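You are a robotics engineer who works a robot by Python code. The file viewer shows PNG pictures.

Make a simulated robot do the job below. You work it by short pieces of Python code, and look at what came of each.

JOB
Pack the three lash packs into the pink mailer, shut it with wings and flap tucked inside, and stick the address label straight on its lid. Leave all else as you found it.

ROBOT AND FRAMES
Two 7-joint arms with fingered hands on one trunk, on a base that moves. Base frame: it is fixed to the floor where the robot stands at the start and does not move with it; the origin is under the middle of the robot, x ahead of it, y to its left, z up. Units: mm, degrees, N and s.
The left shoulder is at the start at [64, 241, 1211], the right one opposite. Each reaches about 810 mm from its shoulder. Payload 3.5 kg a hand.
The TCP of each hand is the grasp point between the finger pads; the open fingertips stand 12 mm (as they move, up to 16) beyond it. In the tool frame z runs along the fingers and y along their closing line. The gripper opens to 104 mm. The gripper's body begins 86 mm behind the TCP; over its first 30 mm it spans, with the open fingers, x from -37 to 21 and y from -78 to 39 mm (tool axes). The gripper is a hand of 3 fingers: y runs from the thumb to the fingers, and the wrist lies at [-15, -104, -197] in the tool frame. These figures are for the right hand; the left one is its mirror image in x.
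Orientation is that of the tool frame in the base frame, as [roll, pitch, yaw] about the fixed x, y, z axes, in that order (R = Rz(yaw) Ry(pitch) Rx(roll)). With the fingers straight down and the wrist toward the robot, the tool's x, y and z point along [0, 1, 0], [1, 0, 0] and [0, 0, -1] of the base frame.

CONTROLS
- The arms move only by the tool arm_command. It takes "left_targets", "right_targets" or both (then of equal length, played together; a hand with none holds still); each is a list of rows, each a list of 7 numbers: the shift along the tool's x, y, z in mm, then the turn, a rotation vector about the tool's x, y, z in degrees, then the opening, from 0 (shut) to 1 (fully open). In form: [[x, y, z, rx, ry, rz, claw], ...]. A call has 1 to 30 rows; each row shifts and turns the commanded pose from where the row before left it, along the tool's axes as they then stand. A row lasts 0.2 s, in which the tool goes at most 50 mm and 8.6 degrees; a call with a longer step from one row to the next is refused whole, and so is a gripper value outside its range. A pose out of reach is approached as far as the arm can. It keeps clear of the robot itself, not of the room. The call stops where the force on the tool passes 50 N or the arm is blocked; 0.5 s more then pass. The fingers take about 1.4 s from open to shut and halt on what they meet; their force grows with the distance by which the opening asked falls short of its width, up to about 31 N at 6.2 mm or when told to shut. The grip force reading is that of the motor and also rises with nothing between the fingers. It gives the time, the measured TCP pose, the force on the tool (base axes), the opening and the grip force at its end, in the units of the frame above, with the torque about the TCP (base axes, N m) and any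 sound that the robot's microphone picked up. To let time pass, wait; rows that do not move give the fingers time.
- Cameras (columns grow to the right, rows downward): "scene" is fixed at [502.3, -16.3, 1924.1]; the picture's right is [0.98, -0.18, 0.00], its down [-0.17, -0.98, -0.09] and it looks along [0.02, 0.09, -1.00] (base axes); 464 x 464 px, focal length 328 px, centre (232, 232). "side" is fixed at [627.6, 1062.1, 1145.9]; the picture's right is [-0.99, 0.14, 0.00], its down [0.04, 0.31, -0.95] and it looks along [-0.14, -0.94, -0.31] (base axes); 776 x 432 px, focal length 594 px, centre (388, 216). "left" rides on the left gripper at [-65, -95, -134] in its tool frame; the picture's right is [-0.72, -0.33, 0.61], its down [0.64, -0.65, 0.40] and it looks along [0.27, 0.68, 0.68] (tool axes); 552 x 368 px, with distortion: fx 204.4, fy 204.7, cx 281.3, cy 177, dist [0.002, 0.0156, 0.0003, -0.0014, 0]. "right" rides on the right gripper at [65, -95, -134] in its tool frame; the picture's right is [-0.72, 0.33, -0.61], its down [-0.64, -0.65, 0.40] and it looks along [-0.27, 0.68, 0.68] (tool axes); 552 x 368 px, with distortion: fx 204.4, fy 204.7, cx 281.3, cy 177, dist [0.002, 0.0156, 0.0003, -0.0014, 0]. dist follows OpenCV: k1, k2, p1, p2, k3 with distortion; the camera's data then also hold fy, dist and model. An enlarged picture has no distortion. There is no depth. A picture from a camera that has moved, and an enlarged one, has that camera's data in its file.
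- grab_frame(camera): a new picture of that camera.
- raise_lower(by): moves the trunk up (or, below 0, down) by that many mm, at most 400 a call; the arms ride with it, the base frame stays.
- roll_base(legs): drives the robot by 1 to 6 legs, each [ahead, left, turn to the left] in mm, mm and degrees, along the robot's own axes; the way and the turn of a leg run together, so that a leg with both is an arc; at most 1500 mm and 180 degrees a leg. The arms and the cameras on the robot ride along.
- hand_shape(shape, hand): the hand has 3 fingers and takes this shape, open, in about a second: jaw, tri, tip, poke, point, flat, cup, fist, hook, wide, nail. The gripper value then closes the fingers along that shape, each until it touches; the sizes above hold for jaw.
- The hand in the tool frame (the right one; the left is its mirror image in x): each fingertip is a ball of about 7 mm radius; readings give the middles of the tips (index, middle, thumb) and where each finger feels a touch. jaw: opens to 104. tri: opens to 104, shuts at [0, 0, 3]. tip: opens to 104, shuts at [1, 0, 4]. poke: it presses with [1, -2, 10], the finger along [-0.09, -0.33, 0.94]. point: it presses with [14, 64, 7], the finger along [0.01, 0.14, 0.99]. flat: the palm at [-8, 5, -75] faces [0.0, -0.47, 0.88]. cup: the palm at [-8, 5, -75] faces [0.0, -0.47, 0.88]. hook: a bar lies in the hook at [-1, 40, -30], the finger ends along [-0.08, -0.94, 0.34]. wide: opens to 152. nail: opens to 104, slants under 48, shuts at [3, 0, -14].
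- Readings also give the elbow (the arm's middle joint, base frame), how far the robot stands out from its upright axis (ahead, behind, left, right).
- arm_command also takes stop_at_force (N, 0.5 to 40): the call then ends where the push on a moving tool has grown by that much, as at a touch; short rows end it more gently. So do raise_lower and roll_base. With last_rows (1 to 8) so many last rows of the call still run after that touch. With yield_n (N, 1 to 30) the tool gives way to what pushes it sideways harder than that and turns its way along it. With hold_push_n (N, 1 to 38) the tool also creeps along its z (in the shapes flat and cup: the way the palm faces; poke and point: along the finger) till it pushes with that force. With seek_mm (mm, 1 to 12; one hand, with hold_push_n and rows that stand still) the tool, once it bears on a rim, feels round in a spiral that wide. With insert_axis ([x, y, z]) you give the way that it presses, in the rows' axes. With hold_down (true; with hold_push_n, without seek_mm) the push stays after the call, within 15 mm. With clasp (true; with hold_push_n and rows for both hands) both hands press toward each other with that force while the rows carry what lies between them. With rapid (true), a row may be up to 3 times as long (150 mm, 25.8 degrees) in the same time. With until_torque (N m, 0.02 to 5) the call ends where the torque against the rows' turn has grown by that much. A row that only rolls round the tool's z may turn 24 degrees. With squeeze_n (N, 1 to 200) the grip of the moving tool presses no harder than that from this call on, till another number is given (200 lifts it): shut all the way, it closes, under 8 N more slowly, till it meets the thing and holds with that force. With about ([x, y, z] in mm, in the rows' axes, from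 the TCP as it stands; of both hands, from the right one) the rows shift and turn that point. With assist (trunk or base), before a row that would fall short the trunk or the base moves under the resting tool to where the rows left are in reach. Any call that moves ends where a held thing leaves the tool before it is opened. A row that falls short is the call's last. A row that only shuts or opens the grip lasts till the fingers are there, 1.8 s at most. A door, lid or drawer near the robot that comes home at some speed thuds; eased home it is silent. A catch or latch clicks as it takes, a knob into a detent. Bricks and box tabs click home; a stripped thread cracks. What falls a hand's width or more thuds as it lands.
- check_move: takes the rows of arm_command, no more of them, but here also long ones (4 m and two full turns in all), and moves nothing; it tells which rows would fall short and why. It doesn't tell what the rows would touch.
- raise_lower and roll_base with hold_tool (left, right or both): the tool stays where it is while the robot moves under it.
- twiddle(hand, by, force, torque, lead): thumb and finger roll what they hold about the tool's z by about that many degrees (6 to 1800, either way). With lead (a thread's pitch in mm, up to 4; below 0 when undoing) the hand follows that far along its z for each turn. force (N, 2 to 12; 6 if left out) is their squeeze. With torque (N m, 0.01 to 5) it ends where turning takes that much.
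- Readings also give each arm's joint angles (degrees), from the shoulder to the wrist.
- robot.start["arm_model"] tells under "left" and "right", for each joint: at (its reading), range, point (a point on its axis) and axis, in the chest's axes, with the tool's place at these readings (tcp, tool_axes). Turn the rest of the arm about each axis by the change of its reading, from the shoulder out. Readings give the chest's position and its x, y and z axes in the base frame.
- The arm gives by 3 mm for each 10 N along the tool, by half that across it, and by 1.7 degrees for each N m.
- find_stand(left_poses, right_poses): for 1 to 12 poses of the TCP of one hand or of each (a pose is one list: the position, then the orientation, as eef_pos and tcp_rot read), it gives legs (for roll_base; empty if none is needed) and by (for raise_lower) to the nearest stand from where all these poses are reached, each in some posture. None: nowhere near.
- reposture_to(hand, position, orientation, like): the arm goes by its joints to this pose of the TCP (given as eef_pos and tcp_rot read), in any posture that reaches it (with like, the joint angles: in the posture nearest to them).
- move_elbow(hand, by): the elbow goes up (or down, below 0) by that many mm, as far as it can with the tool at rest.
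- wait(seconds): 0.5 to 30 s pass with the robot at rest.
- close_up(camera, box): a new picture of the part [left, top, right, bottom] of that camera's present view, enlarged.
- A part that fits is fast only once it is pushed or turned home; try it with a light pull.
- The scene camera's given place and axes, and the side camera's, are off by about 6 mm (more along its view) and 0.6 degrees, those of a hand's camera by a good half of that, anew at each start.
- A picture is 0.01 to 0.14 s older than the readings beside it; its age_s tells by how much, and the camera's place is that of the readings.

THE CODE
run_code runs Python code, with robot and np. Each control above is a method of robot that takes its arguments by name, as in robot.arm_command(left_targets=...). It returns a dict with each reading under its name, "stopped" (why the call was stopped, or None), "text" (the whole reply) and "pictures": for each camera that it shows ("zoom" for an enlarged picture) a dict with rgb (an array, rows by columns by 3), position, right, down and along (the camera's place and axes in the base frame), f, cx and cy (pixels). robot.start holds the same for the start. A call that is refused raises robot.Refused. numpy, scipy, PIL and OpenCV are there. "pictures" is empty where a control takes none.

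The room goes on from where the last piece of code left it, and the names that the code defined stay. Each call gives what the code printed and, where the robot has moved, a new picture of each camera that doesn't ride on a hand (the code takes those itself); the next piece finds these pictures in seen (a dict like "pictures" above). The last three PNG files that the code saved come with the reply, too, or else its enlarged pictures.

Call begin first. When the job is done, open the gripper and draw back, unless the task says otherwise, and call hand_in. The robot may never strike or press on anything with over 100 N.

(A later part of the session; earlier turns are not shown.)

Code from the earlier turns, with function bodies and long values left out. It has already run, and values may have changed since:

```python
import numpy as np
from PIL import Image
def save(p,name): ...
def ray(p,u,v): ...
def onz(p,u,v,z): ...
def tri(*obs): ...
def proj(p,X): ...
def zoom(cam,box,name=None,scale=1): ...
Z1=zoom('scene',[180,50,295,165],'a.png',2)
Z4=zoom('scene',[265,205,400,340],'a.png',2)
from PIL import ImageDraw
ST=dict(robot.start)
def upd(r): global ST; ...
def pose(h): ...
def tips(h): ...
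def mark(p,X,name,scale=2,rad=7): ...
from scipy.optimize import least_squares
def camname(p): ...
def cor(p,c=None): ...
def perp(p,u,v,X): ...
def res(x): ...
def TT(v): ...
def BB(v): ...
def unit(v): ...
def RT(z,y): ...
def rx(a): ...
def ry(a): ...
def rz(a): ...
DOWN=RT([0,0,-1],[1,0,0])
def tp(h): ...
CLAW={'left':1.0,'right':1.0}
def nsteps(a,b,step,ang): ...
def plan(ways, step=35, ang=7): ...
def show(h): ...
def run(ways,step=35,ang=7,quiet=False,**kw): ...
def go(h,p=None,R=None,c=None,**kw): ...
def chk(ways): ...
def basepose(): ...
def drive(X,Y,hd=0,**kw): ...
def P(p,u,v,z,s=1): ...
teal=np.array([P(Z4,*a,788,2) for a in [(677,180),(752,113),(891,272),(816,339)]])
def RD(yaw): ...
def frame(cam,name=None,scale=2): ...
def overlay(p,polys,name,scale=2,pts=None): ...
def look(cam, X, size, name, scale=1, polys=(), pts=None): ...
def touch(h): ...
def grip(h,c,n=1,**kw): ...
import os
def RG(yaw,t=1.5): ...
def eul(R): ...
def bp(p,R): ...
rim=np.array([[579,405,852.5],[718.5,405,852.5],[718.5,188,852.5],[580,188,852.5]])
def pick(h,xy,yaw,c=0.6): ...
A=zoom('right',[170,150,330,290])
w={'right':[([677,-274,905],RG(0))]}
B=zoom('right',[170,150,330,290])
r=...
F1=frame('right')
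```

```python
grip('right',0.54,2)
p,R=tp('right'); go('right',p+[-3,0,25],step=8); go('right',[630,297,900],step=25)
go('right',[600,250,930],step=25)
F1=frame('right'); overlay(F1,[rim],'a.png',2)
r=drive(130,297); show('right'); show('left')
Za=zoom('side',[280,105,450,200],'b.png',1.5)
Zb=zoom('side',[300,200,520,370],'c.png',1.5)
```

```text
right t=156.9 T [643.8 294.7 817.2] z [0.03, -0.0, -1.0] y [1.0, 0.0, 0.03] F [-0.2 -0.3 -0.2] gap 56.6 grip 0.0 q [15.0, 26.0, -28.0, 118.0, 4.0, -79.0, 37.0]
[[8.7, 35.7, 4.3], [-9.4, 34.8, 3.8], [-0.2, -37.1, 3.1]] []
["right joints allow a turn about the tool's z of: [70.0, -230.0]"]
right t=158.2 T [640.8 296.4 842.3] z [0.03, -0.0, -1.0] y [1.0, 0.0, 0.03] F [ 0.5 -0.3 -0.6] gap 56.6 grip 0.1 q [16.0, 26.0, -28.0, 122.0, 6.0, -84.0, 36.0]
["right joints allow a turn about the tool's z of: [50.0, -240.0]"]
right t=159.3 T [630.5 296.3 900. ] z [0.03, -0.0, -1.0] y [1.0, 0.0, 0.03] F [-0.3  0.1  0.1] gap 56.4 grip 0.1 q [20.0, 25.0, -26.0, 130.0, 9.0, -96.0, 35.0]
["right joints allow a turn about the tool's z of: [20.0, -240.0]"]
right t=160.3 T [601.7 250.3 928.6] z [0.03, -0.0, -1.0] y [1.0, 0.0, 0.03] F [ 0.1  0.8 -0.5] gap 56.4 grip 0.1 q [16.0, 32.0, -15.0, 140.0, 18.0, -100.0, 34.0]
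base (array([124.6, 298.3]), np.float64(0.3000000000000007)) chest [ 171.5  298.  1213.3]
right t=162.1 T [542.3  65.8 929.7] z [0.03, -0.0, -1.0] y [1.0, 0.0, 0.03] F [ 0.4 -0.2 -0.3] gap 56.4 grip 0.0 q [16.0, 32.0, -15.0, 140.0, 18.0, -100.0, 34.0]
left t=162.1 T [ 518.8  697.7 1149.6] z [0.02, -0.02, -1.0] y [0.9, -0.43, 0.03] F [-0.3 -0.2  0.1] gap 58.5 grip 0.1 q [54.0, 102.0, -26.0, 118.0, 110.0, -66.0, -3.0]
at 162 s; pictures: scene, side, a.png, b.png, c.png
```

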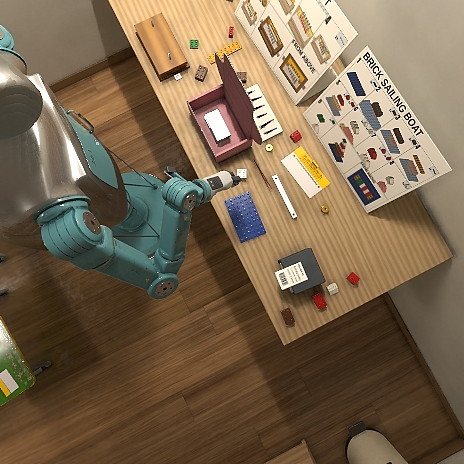

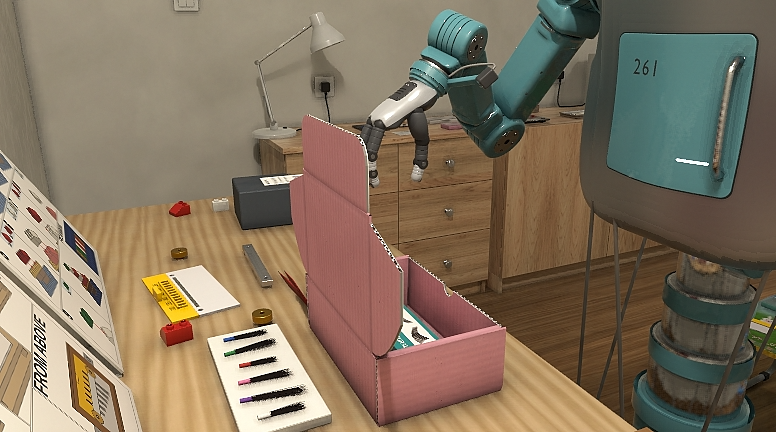

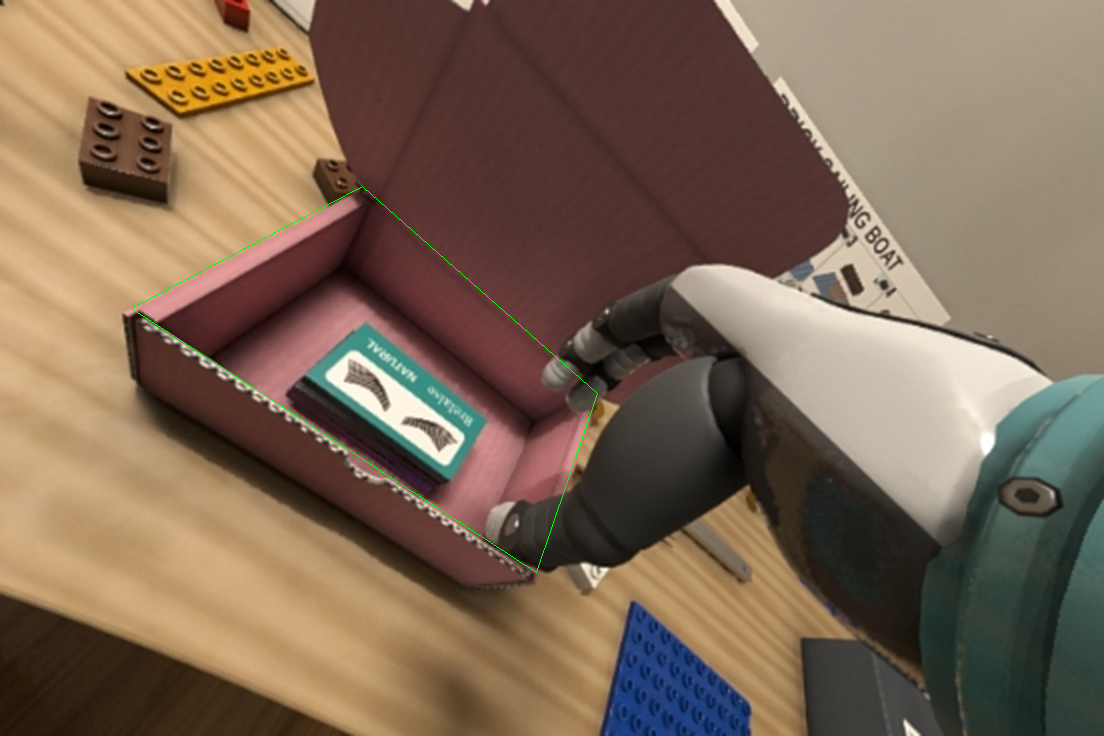

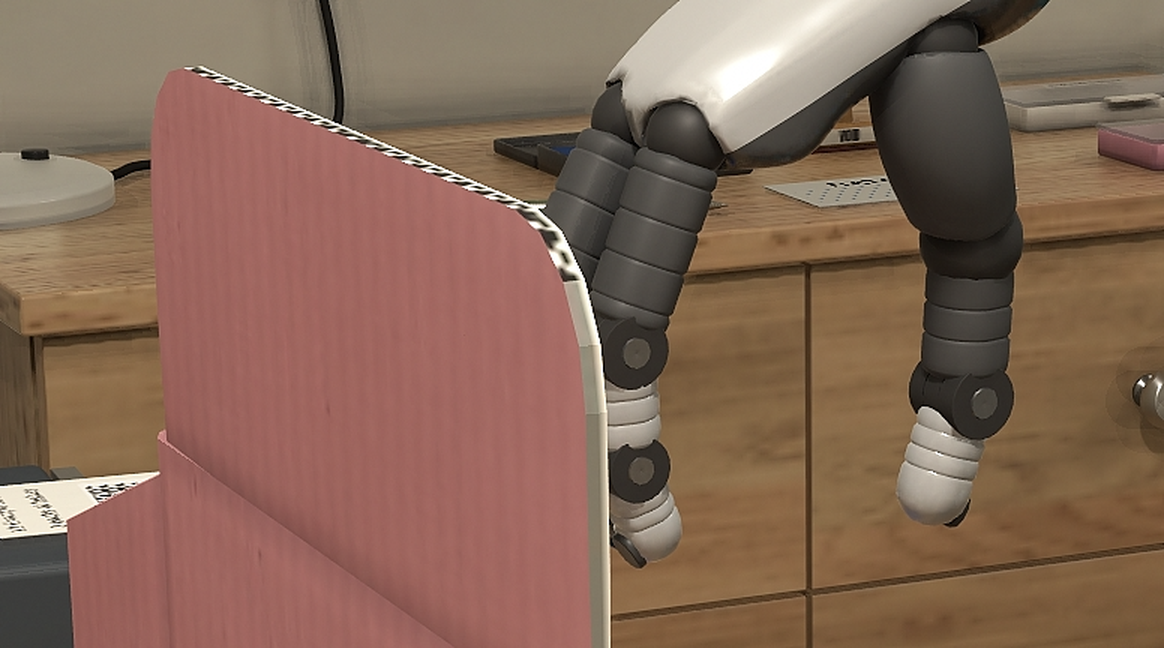

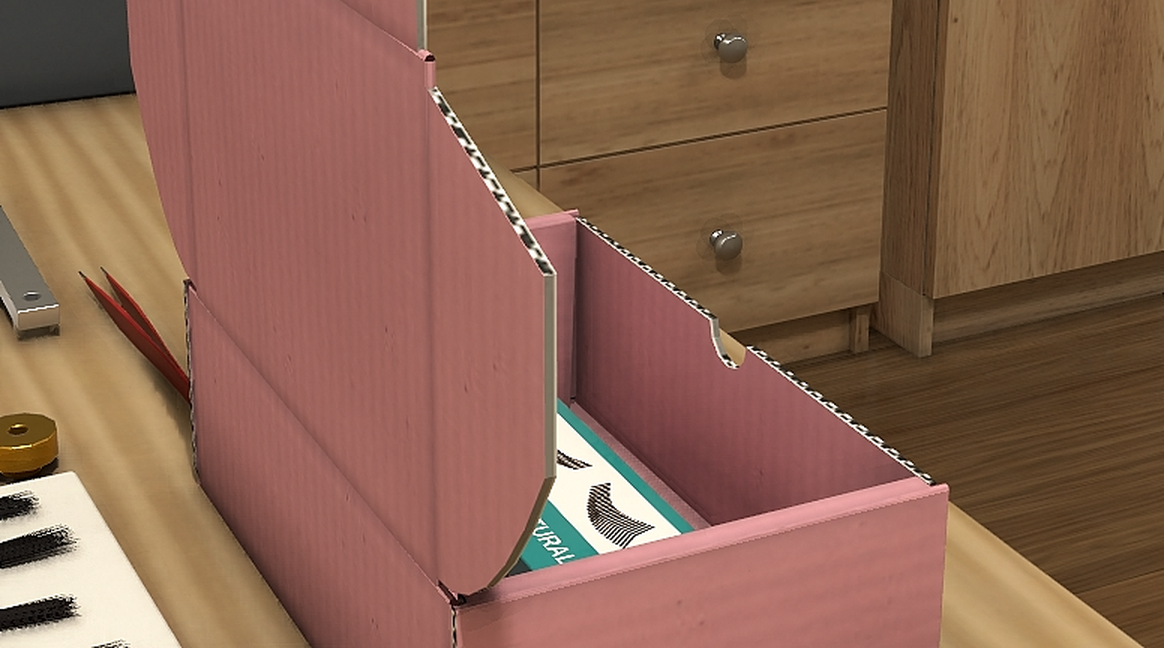

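```python
def onX(p,u,v,X,s=1):
    o,d=ray(cor(p),u/s,v/s); o,d=TT(o),TT(d); return o+d*(X-o[0])/d[0]
def T2(*ob): 
    X,e=tri(*[(cor(p),u/s,v/s) for p,u,v,s in ob]); return TT(X),e
print('lidL',T2((Z1,352,102,2),(Zb,428,56,1.5)))
print('lidR',T2((Z1,592,540,2),(Za,162,433,1.5)))
print('wingR top',T2((Z1,662,728,2),(Za,70,520,1.5)))
print('wingL top',T2((Z1,284,10,2),(Zb,549,275,1.5)))
for n,a in {'wing root top':(430,93),'wing tip top':(543,276),'wing tip low':(545,477),'c1':(522,543),'c2':(490,585),'root low':(440,583),'lidcorner':(424,57),'hingeL':(452,603),'hingeR':(192,287)}.items(): print(n,onX(Zb,*a,719.5,1.5))
for n,a in {'flaptopR':(185,71),'flaptopL':(515,209),'c':(545,243),'c2':(563,283),'c3':(580,346),'c4':(585,414),'lidR':(160,433)}.items(): print(n,onX(Za,*a,719.5,1.5))
for a in [(400,68),(500,268),(580,430)]:
    print([P(Z1,*a,z,2) for z in (1050,1056)])
for n,a in {'sideL in front':(72,428),'sideL in back':(350,290),'sideR in front':(283,836),'sideR in back':(568,703),'front in':(130,545),'front out':(122,545)}.items(): print(n,P(Z1,*a,852.5,2))
```

```text
lidL (array([718.2, 391.7, 986.9]), [0.4, 0.4])
lidR (array([719.8, 200.4, 987.4]), [0.2, 0.2])
wingR top (array([718.3, 134.9, 956.9]), [0.9, 0.9])
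wingL top (array([718.8, 454.6, 957.7]), [0.3, 0.3])
wing root top [719.5 394.7 979.2]
wing tip top [719.5 454.  957.4]
wing tip low [719.5 455.4 911.8]
c1 [719.5 444.  890. ]
c2 [719.5 426.7 870.3]
root low [719.5 397.2 854.9]
lidcorner [719.5 391.4 986.8]
hingeL [719.5 404.5 853.4]
hingeR [719.5 195.4 853.1]
flaptopR [ 719.5  221.1 1050.4]
flaptopL [ 719.5  363.3 1051.2]
c [ 719.5  373.5 1048.5]
c2 [ 719.5  379.3 1044.5]
c3 [ 719.5  384.6 1037.5]
c4 [ 719.5  385.9 1029.1]
lidR [719.5 197.4 986.8]
[array([ 721.8,  358.2, 1050. ]), array([ 720.1,  354.6, 1056. ])]
[array([ 719.5,  277.4, 1050. ]), array([ 717.8,  274.4, 1056. ])]
[array([ 717.4,  213. , 1050. ]), array([ 715.7,  210.4, 1056. ])]
sideL in front [583.  395.5 852.5]
sideL in back [714.5 396.6 852.5]
sideR in front [583.  197.3 852.5]
sideR in back [714.1 194.2 852.5]
front in [582.  338.5 852.5]
front out [579.  340.  852.5]
at 162 s; pictures: none, as the robot has not moved
```

```python
go('right',[600,40,1000],RD(0))
ims=[]
for sh,c in [('poke',1),('point',1),('jaw',0),('tip',0),('flat',1),('hook',1)]:
    upd(robot.hand_shape(shape=sh,hand='right')); CLAW['right']=1
    grip('right',c,2,squeeze_n=5)
    p,R=tp('right')
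    look('side',p+[0,0,40],330,'t.png',pts=np.vstack([TT(tips('right')),p]))
    a=np.array(Image.open('t.png'))[:,130:650]; im=Image.fromarray(a); ImageDraw.Draw(im).text((5,5),sh+' %.2f'%c); ims.append(np.array(im))
os.remove('t.png')
Image.fromarray(np.vstack([np.hstack(ims[:3]),np.hstack(ims[3:])])).save('a.png')
```

```text
["right joints allow a turn about the tool's z of: [110.0, -220.0]"]
right t=163.2 T [599.2  38.8 999.9] z [-0.0, 0.0, -1.0] y [1.0, 0.0, -0.0] F [-0.6 -0.4  0. ] gap 56.4 grip 0.0 q [37.0, 34.0, -14.0, 128.0, 32.0, -108.0, 32.0]
right t=165.3 T [ 598.9   38.9 1000.1] z [0.0, 0.0, -1.0] y [1.0, -0.0, 0.0] F [-0.2  0.2  1. ] gap 0.0 grip 0.0 q [37.0, 34.0, -14.0, 128.0, 32.0, -108.0, 32.0]
[[1.6, 0.4, 3.5], [-8.6, -2.3, -47.0], [6.2, -3.1, -41.4]] []
right t=167.8 T [ 598.9   38.9 1000.1] z [0.0, 0.0, -1.0] y [1.0, -0.0, 0.0] F [-0.5  0.3 -0.1] gap 0.0 grip 0.3 q [37.0, 34.0, -14.0, 128.0, 32.0, -108.0, 32.0]
[[13.4, 59.2, 2.5], [-9.7, -6.9, -57.5], [18.3, 31.1, -26.5]] []
right t=174.6 T [ 598.9   38.9 1000.1] z [0.0, 0.0, -1.0] y [1.0, -0.0, -0.0] F [ 0.1 -0.   0.3] gap 20.9 grip 0.1 q [37.0, 34.0, -14.0, 128.0, 32.0, -108.0, 32.0]
[[4.7, 48.0, 5.5], [-10.0, 3.4, 4.0], [-0.3, -5.0, 3.1]] []
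right t=182.2 T [ 598.9   38.9 1000.1] z [0.0, 0.0, -1.0] y [1.0, -0.0, -0.0] F [-0.5 -0.7 -0.3] gap 70.3 grip 0.0 q [37.0, 34.0, -14.0, 128.0, 32.0, -108.0, 32.0]
[[-0.2, 46.5, 6.0], [-8.7, -4.2, -46.9], [0.0, -25.8, 3.6]] []
right t=184.7 T [ 598.9   38.9 1000.1] z [0.0, 0.0, -1.0] y [1.0, -0.0, -0.0] F [-0.4  0.  -0.1] gap 0.0 grip 0.2 q [37.0, 34.0, -14.0, 128.0, 32.0, -108.0, 32.0]
[[10.9, 94.3, -22.0], [-11.1, 106.9, -20.0], [40.9, 57.3, -46.5]] []
right t=186.2 T [ 598.9   38.9 1000.1] z [0.0, 0.0, -1.0] y [1.0, -0.0, -0.0] F [-0.2  0.7  0.1] gap 39.9 grip 0.1 q [37.0, 34.0, -14.0, 128.0, 32.0, -108.0, 32.0]
[[7.3, 33.0, -16.7], [-10.4, 36.1, -10.1], [50.0, 49.2, -41.6]] []
at 186 s; pictures: scene, side, a.png
```

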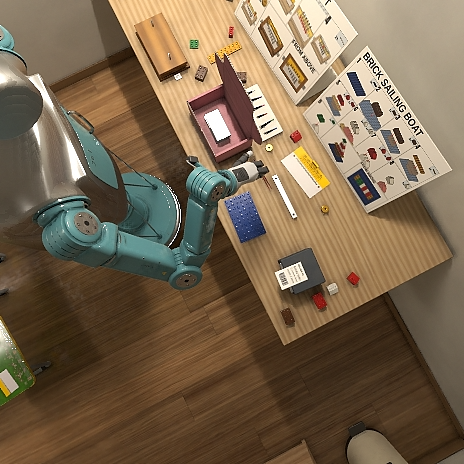

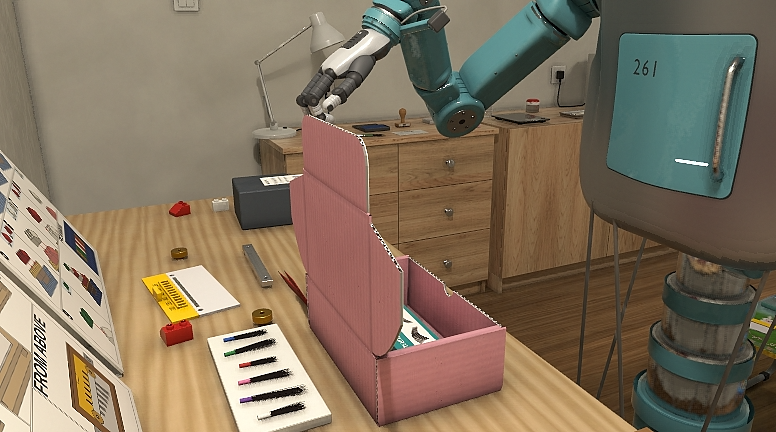

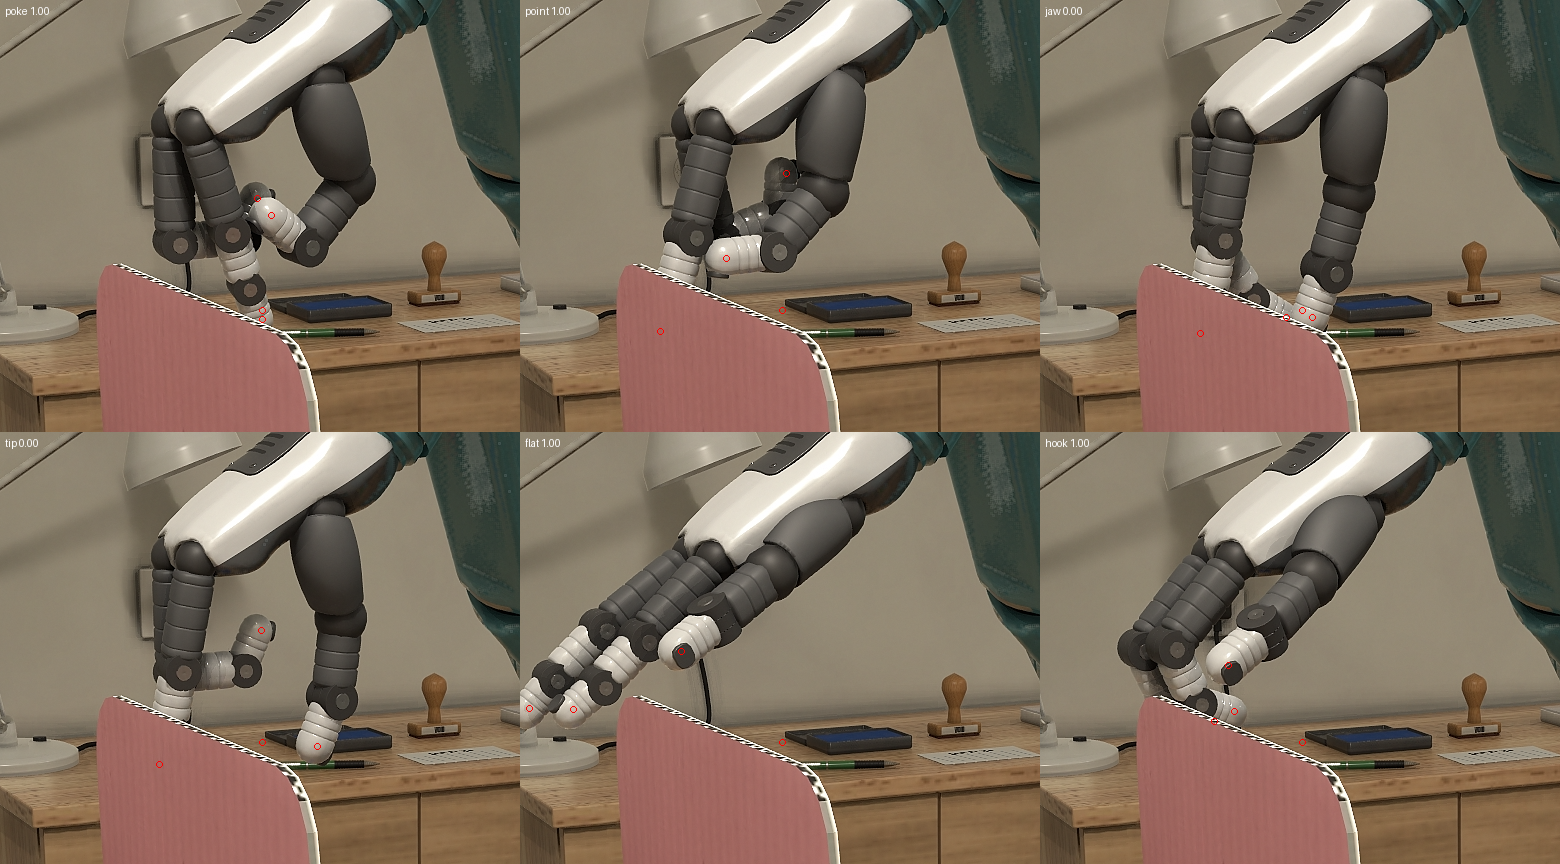

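```python
upd(robot.hand_shape(shape='poke',hand='right')); CLAW['right']=1
grip('right',1,1,squeeze_n=200)
go('right',[560,-20,1000],RD(0))
r=drive(232,297); show('right'); show('left')
s45=np.sqrt(.5)
RWr=RT([0,s45,-s45],[0,s45,s45]); RWl=RT([0,-s45,-s45],[0,-s45,s45])
TIPr=np.array([1.6,0.4,3.5]); TIPl=np.array([-1.6,0.4,3.5])
def wingtip(side,th,r=48,z=935,off=9,C=None):
    s=-1 if side=='right' else 1
    C=np.array([718,296+s*96.5]) if C is None else np.array(C)
    t=np.radians(th); d=np.array([-np.sin(t),s*np.cos(t)]); n=np.array([np.cos(t),s*np.sin(t)])
    return np.array([*(C+r*d+off*n),z])
def tcp_for(h,tip,R): return np.array(tip)-R@(TIPr if h=='right' else TIPl)
w={'right':[([700,20,990],RWr),([745,100,950],),(tcp_for('right',wingtip('right',-15),RWr),)]}
r=chk(w); assert 'every row' in r['text']
run(w,step=30)
print(ST['right_fingertips'],TT(tips('right'))[0],TT(ST['right_elbow']))
F1=frame('right','a.png')
V=look('scene',[690,250,900],330,'c.png',2,polys=[rim],pts=TT(tips('right')))
```

```text
right t=188.4 T [ 599.    38.9 1000.1] z [0.0, 0.01, -1.0] y [1.0, -0.0, 0.0] F [0.1 1.  0.6] gap 0.0 grip 0.0 q [37.0, 34.0, -14.0, 128.0, 32.0, -108.0, 32.0]
[[1.7, 1.3, 3.2], [-8.7, -4.1, -47.5], [6.3, -2.8, -40.7]] []
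["right joints allow a turn about the tool's z of: [110.0, -220.0]"]
right t=189.5 T [ 561.   -17.7 1000.8] z [-0.0, -0.01, -1.0] y [1.0, -0.0, -0.0] F [0.1 0.6 0.5] gap 0.0 grip 0.1 q [25.0, 50.0, -3.0, 134.0, 45.0, -99.0, 34.0]
base (array([238.5, 292.1]), np.float64(0.1999999999999993)) chest [ 280.4  297.3 1214.5]
right t=191.3 T [ 669.5  -18.4 1000.8] z [-0.0, -0.01, -1.0] y [1.0, -0.0, -0.0] F [ 0.3  0.2 -0.3] gap 0.0 grip 0.1 q [25.0, 50.0, -3.0, 134.0, 45.0, -99.0, 34.0]
left t=191.3 T [ 627.3  697.6 1151. ] z [0.02, -0.02, -1.0] y [0.9, -0.43, 0.03] F [-0.5 -0.5 -0.8] gap 58.5 grip 0.0 q [54.0, 102.0, -27.0, 118.0, 110.0, -66.0, -3.0]
every row is in reach
right fingertips at the last pose, as now bent (base frame): [[663.0, 359.0, 935.0], [685.0, 325.0, 967.0], [669.0, 325.0, 963.0]]
["right joints allow a turn about the tool's z of: [230.0, -90.0]"]
right t=196.0 T [739.5 151.9 935.4] z [-0.0, 0.7, -0.71] y [-0.0, 0.71, 0.7] F [ 0.5 -0.5 -0.7] gap 0.0 grip 0.0 q [40.0, 22.0, -10.0, 68.0, 106.0, -90.0, -82.0]
[[1.7, 1.3, 3.2], [-8.7, -4.1, -47.5], [6.3, -2.8, -40.7]] [737.8 155.1 934. ] [474.7 -54.8 991.7]
at 196 s; pictures: scene, side, a.png, c.png
```

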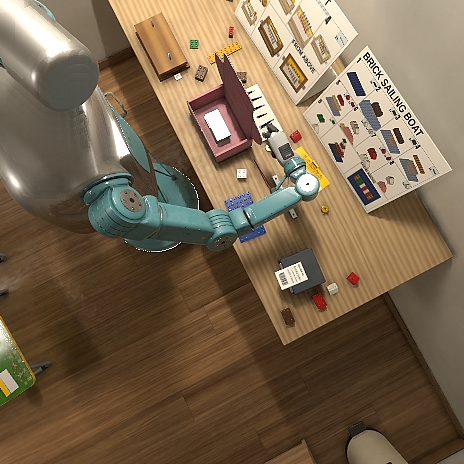

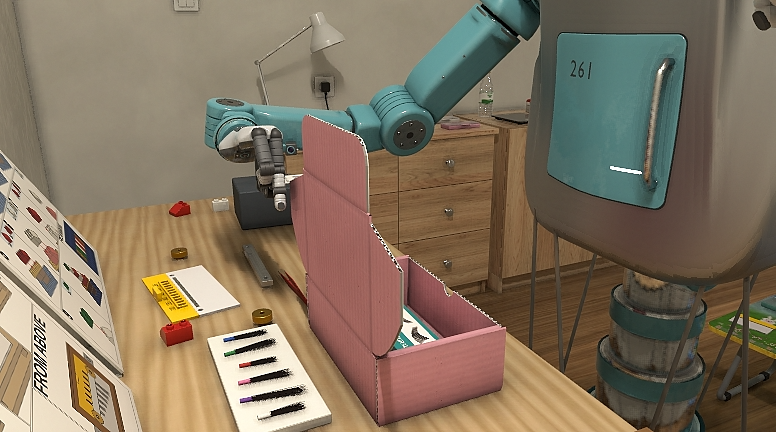

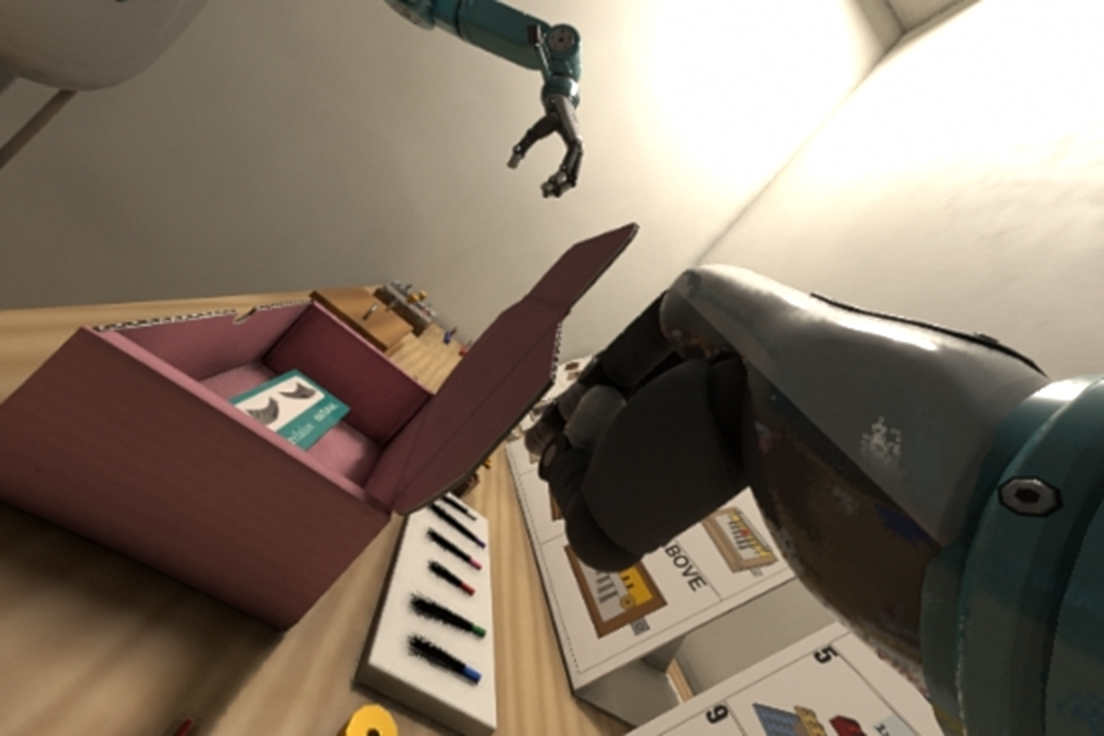

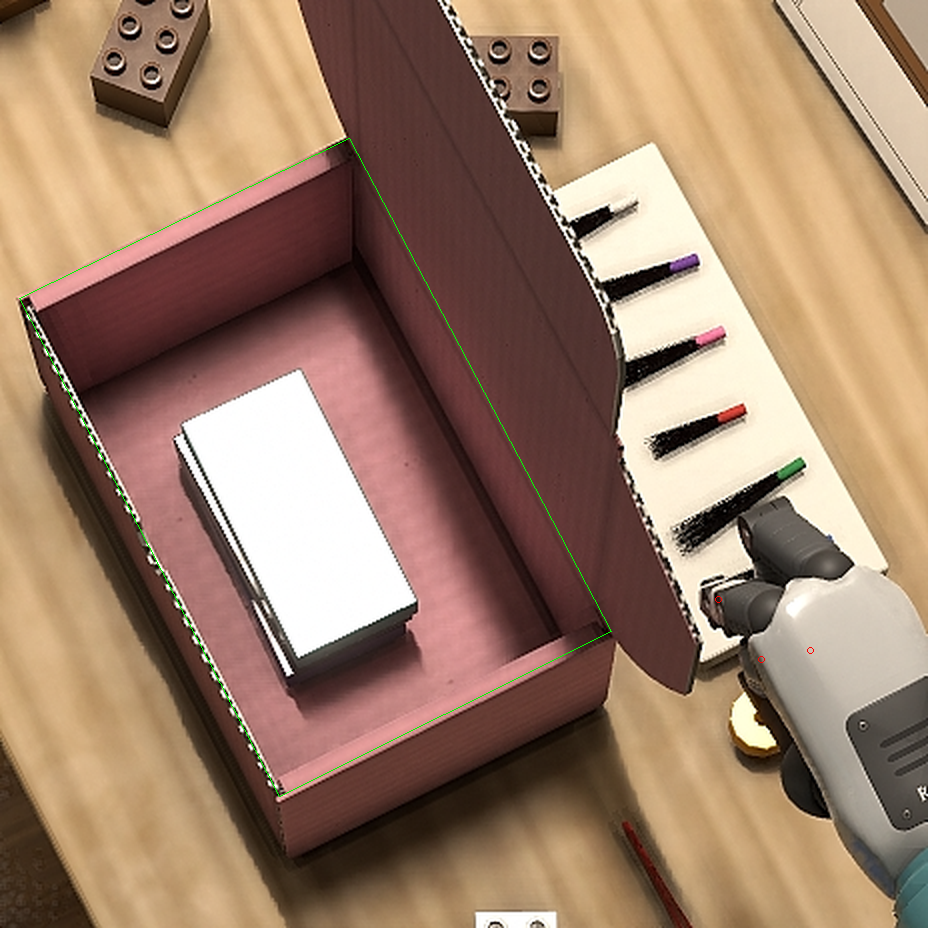

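```python
BOX=dict(dx=0,dy=0,yaw=0)
def boxT(q,b=None):
    b=b or BOX; q=np.array(q,float); c=np.array([649,296,0]); return (q-c)@rz(b['yaw']).T+c+[b['dx'],b['dy'],0]
def lidpt(al,u,y,w):
    # al: lid angle from upright, u along lid, y from centre, w out of the inner face
    a=np.radians(al); return np.array([718-u*np.sin(a)-w*np.cos(a),296+y,853+u*np.cos(a)-w*np.sin(a)])
WING=[(2,0),(17,33),(37,51),(59,62),(104,62),(126,0)]
FLAP=[(0,-91),(42,-90),(57,-83),(64,-68),(64,68),(57,83),(42,90),(0,91)]
def model(al=0,wr=0,wl=0,fl=0,b=None):
    P_=[rim,np.array([lidpt(al,u,y,0) for u,y in[(0,-96.5),(134,-96.5),(134,96.5),(0,96.5)]])]
    for s,t in((-1,wr),(1,wl)):
        t=np.radians(t); P_.append(np.array([lidpt(al,u,s*(96.5+w*np.cos(t)),w*np.sin(t)) for u,w in WING]))
    t=np.radians(fl); P_.append(np.array([lidpt(al,134+l*np.cos(t),y,l*np.sin(t)) for l,y in FLAP]))
    return [boxT(q,b) for q in P_]
def views(name,polys=(),hands=(),c=[665,296,900],sc=400,sd=520):
    pts=np.vstack([TT(tips(h)) for h in hands]) if hands else None
    a=look('scene',c,sc,'t.png',1.4,polys,pts); A=np.array(Image.open('t.png'))
    b=look('side',np.array(c)+[0,0,15],sd,'t.png',1.4*464/432,polys,pts); B=np.array(Image.open('t.png'))[:,200:-150]
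    os.remove('t.png'); n=min(len(A),len(B)); Image.fromarray(np.hstack([A[:n],B[:n]])).save(name); return a,b
def arc(h,ths,R,**kw): return [(tcp_for(h,wingtip(h,t,**kw),R),R) for t in ths]
run({'right':arc('right',[-5,0,5,10,15,20,25,30],RWr)}); print(touch('right'))
upd(robot.wait(seconds=1)); show('right')
views('a.png',model(wr=30),['right'])
run({'right':arc('right',[20,10,0,-10],RWr)})
upd(robot.wait(seconds=1))
views('b.png',model(wr=0),['right']);
```

```text
["right joints allow a turn about the tool's z of: [220.0, -110.0]"]
right t=198.0 T [703.6 152.1 938.5] z [-0.01, 0.71, -0.71] y [0.0, 0.71, 0.71] F [ 0.1 -0.   0. ] gap 0.0 grip 0.1 q [32.0, 24.0, -8.0, 79.0, 108.0, -89.0, -78.0]
['right_touch: [[6.9, 10.7, -23.3], -, -]']
right t=199.0 T [703.9 152.1 938.6] z [-0.01, 0.71, -0.71] y [0.0, 0.71, 0.71] F [ 0.4 -0.1 -0.5] gap 0.0 grip 0.0 q [32.0, 24.0, -8.0, 79.0, 108.0, -89.0, -78.0]
["right joints allow a turn about the tool's z of: [230.0, -100.0]"]
right t=200.2 T [735.7 151.1 937.9] z [0.01, 0.71, -0.7] y [-0.0, 0.7, 0.71] F [ 0.1 -0.6 -0.2] gap 0.0 grip 0.1 q [38.0, 22.0, -10.0, 69.0, 106.0, -90.0, -82.0]
at 201 s; pictures: scene, side, a.png, b.png
```

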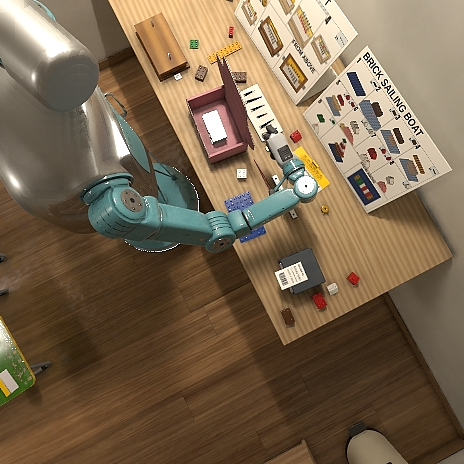

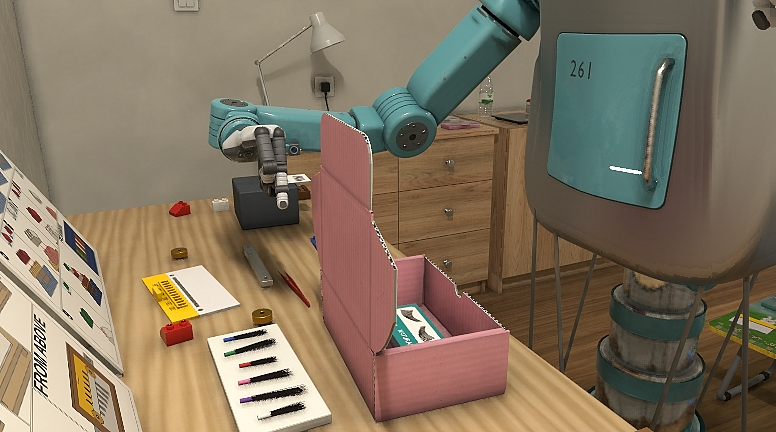

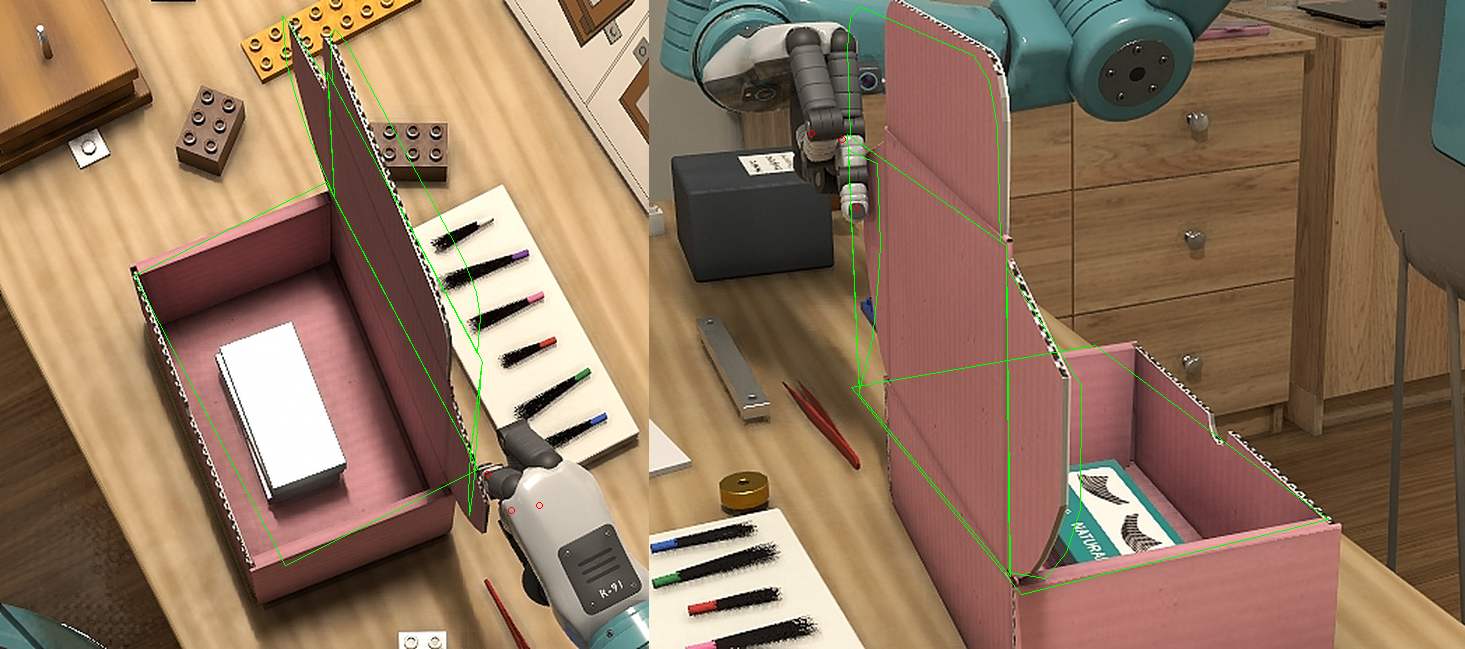

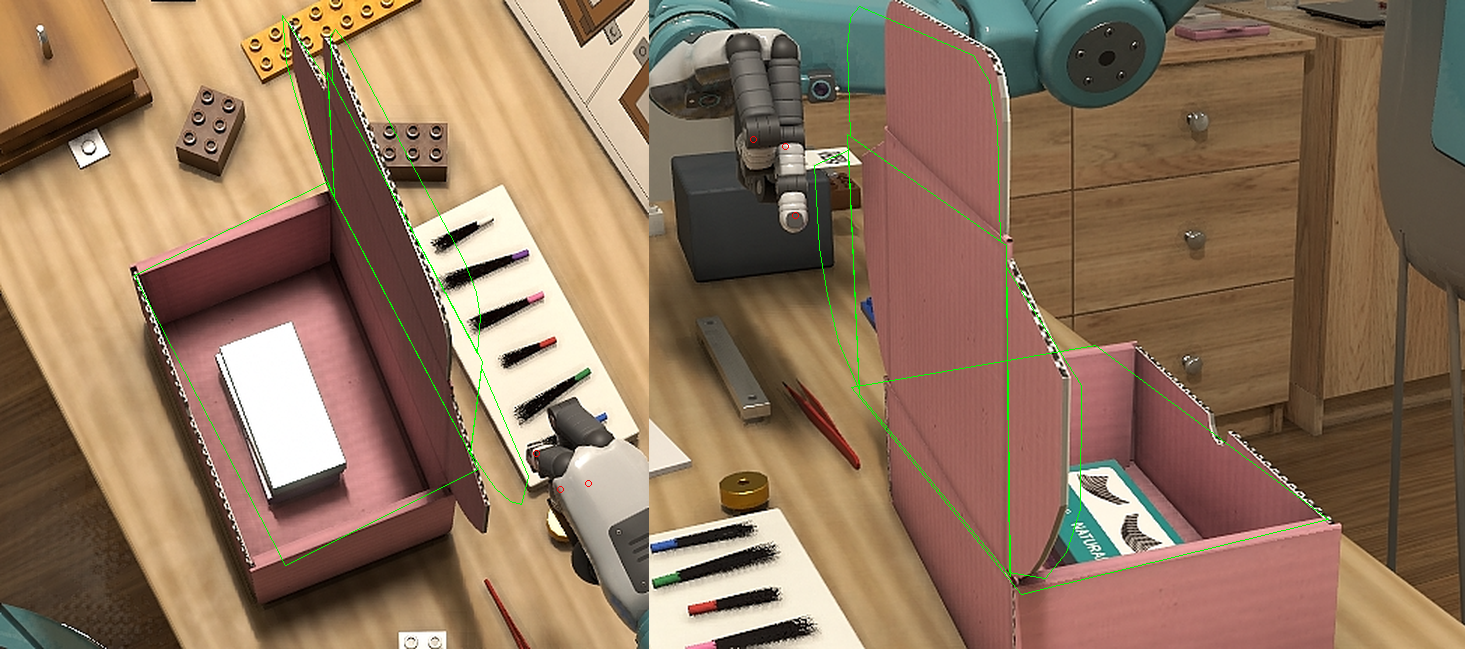

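```python
_v=views
def views(*a,**k):
    global VA,VB
    VA,VB=_v(*a,**k); return VA,VB
views('a.png')
RIM0={'FL':[578,405],'FR':[579.5,188],'BR':[718.7,188],'BL':[718.3,405]}
def fitbox(p,s,**cl):
    obs={k:P(p,*uv,852.5,s)[:2] for k,uv in cl.items()}
    f=lambda x: np.concatenate([boxT([*RIM0[k],0],dict(dx=x[0],dy=x[1],yaw=x[2]))[:2]-obs[k] for k in obs])
    r=least_squares(f,[0,0,0]); BOX.update(dx=r.x[0],dy=r.x[1],yaw=r.x[2]); print({k:round(float(v),1) for k,v in BOX.items()},'res',r.fun)
fitbox(VA,1.4,FL=(131,268),FR=(252,573),BR=(452,485),BL=(327,189))
print('stack top',[P(VA,*a,815,1.4) for a in [(220,349),(292,322),(346,468),(276,498)]])
upd(robot.hand_shape(shape='poke',hand='left')); CLAW['left']=1
r=upd(robot.reposture_to(hand='left',position=BB([610,520,1010]).tolist(),orientation=eul(RD(-70)),like=[35,45,-20,110,75,-90,-40])); show('left'); print(TT(ST['left_elbow']))
w={'left':[([615,380,930],RD(-80)),([628,297,880],),([628,297,835],)]}
r=chk(w)
views('a.png',model(),['left','right']);
```

```text
{'dx': -10.3, 'dy': 1.4, 'yaw': -4.8} res [-2.3  1.2  1.7  2.4  0.5 -2.9  0.1 -0.7]
stack top [array([611.2, 352.8, 815. ]), array([662.5, 347.7, 815. ]), array([649.1, 241.2, 815. ]), array([598.5, 244. , 815. ])]
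left t=204.9 T [ 610.1  520.  1009.5] z [0.0, -0.0, -1.0] y [0.34, -0.94, 0.0] F [-0.7 -0.1  0.4] gap 0.0 grip 0.0 q [33.0, 52.0, -12.0, 129.0, 87.0, -90.0, -19.0]
[ 409.2  772.7 1056.6]
every row is in reach
left fingertips at the last pose, as now bent (base frame): [[517.0, 462.0, 832.0], [524.0, 471.0, 882.0], [511.0, 463.0, 876.0]]
at 205 s; pictures: scene, side, a.png
```

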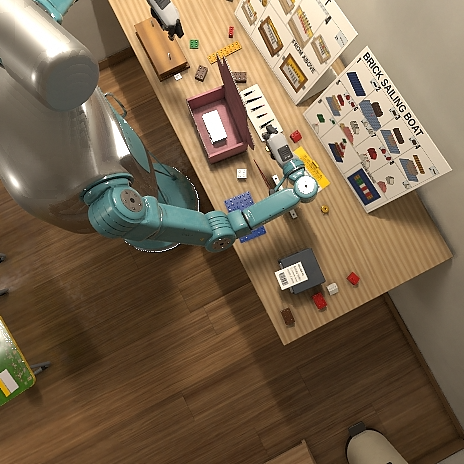

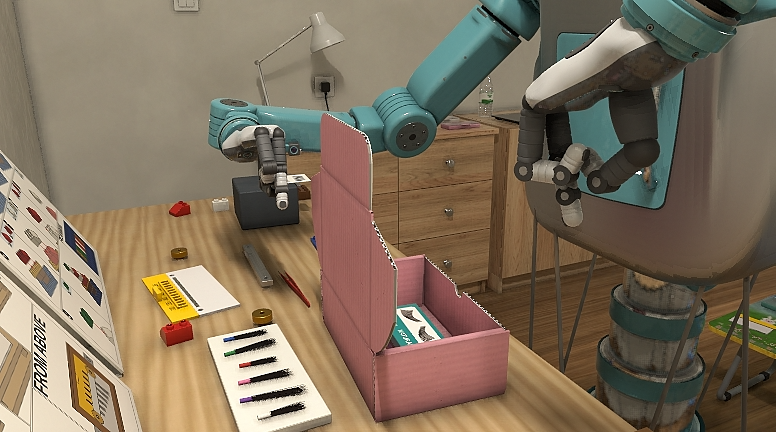

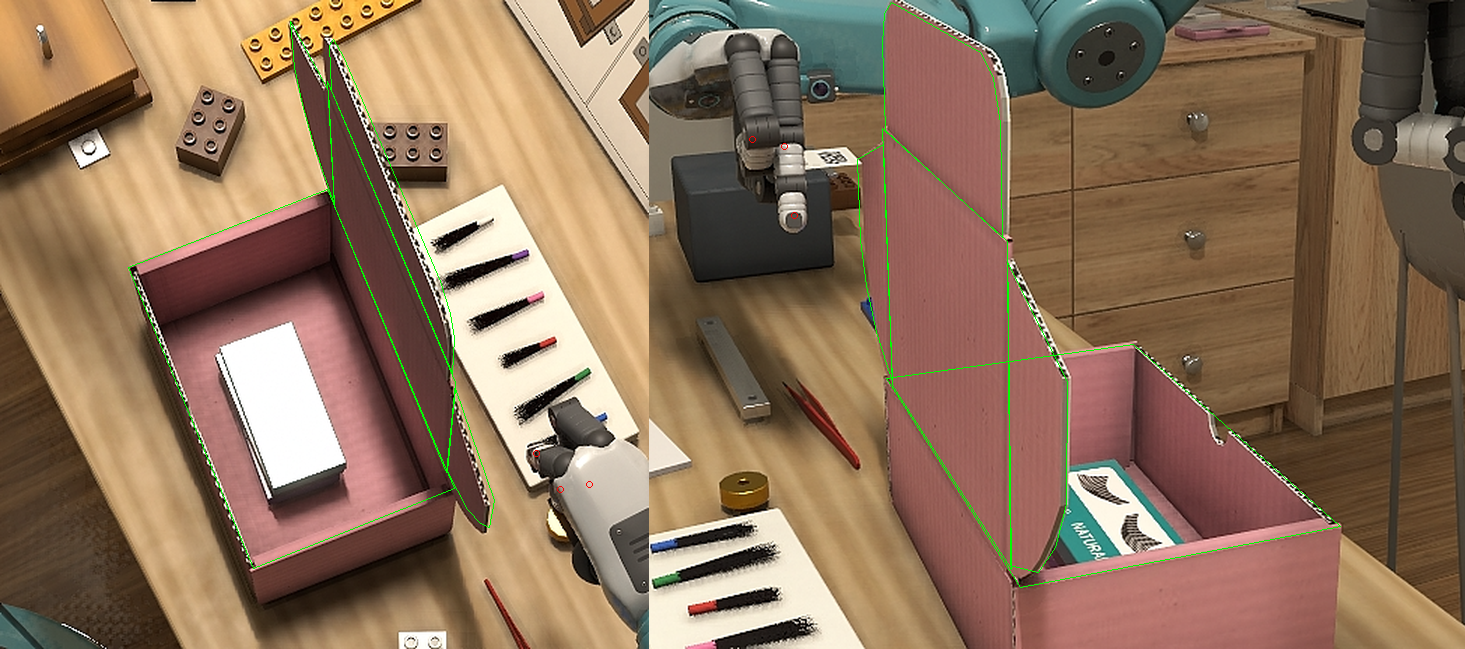

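```python
RPl=rz(-80)@ry(-10)@DOWN
w={'left':[([615,380,930],RD(-80)),([631,300,880],RPl),([631,300,835],)]}
run(w,step=30)
r=go('left',[631,300,815],step=2,stop_at_force=3); print(touch('left'))
grip('left',1,5,hold_push_n=8,hold_down=True)
def RBX(): return rz(BOX['yaw'])
def arc(h,ths,R,**kw): 
    R=RBX()@R; return [(tcp_for(h,boxT(wingtip(h,t,**kw)),R),R) for t in ths]
run({'right':arc('right',[-10,-5,0,5,10,15,20,25,30,35],RWr,r=50,z=928)}); print(touch('right'))
upd(robot.wait(seconds=1.5)); show('right'); show('left')
views('a.png',model(wr=35),['right'])
run({'right':arc('right',[25,15,5,-5],RWr,r=50,z=928)})
upd(robot.wait(seconds=1.5)); show('right')
views('b.png',model(wr=35),['right']);
```

```text
["left joints allow a turn about the tool's z of: [180.0, -70.0]"]
left t=207.6 T [632.4 299.9 833.1] z [0.03, -0.17, -0.98] y [0.17, -0.97, 0.17] F [-0.3  0.6 -0.8] gap 0.0 grip 0.0 q [30.0, 22.0, -43.0, 106.0, 58.0, -66.0, -34.0]
STOPPED: stopped in row 8 (left hand): the force on the tool changed by as much as was asked; the commanded pose now lies on the row's line, as far along as the tool got
["left joints allow a turn about the tool's z of: [170.0, -70.0]", "stopped in row 8 (left hand): the force on the tool changed by as much as was asked; the commanded pose now lies on the row's line, as far along as the tool got"]
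left t=209.6 T [632.3 300.7 826.4] z [0.03, -0.17, -0.98] y [0.17, -0.97, 0.17] F [-0.4  0.4  1.1] gap 0.0 grip 0.1 q [29.0, 22.0, -44.0, 105.0, 58.0, -65.0, -34.0]
['left_touch: [[-4.7, 4.5, 10.6], -, -]']
left t=211.1 T [631.8 299.7 825.3] z [0.03, -0.18, -0.98] y [0.17, -0.97, 0.18] F [-0.9  1.2  8.4] gap 0.0 grip 0.0 q [29.0, 22.0, -44.0, 105.0, 58.0, -65.0, -35.0]
[[-2.3, 0.3, 2.7], [8.6, -3.9, -47.2], [-6.4, -3.0, -41.3]] ['left_touch: [[-4.9, 2.3, 10.6], -, -]']
["right joints allow a turn about the tool's z of: [210.0, -120.0]"]
right t=213.6 T [677.8 146.5 930.2] z [0.06, 0.7, -0.71] y [0.06, 0.71, 0.71] F [ 2.2 -0.6 -0.3] gap 0.0 grip 0.1 q [22.0, 26.0, -4.0, 90.0, 107.0, -84.0, -75.0]
['right_touch: [[7.2, -0.9, 3.7], -, -]']
right t=215.1 T [676.8 148.2 931.5] z [0.06, 0.7, -0.71] y [0.06, 0.71, 0.71] F [ 1.8 -0.9 -1. ] gap 0.0 grip 0.0 q [22.0, 26.0, -4.0, 91.0, 107.0, -83.0, -75.0]
left t=215.1 T [631.8 300.1 825.5] z [0.03, -0.18, -0.98] y [0.17, -0.97, 0.18] F [-1.5  0.5  7.9] gap 0.0 grip 0.0 q [29.0, 22.0, -44.0, 105.0, 58.0, -65.0, -35.0]
["right joints allow a turn about the tool's z of: [220.0, -110.0]"]
right t=216.3 T [708.8 141.9 929.8] z [0.06, 0.7, -0.71] y [0.06, 0.71, 0.71] F [-0.2 -0.4 -0.2] gap 0.0 grip 0.0 q [29.0, 25.0, -6.0, 81.0, 106.0, -86.0, -78.0]
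right t=217.8 T [708.6 141.8 929.7] z [0.06, 0.7, -0.71] y [0.06, 0.71, 0.71] F [-1.1  0.8  0.1] gap 0.0 grip 0.0 q [29.0, 25.0, -6.0, 81.0, 106.0, -86.0, -78.0]
at 218 s; pictures: scene, side, a.png, b.png
```

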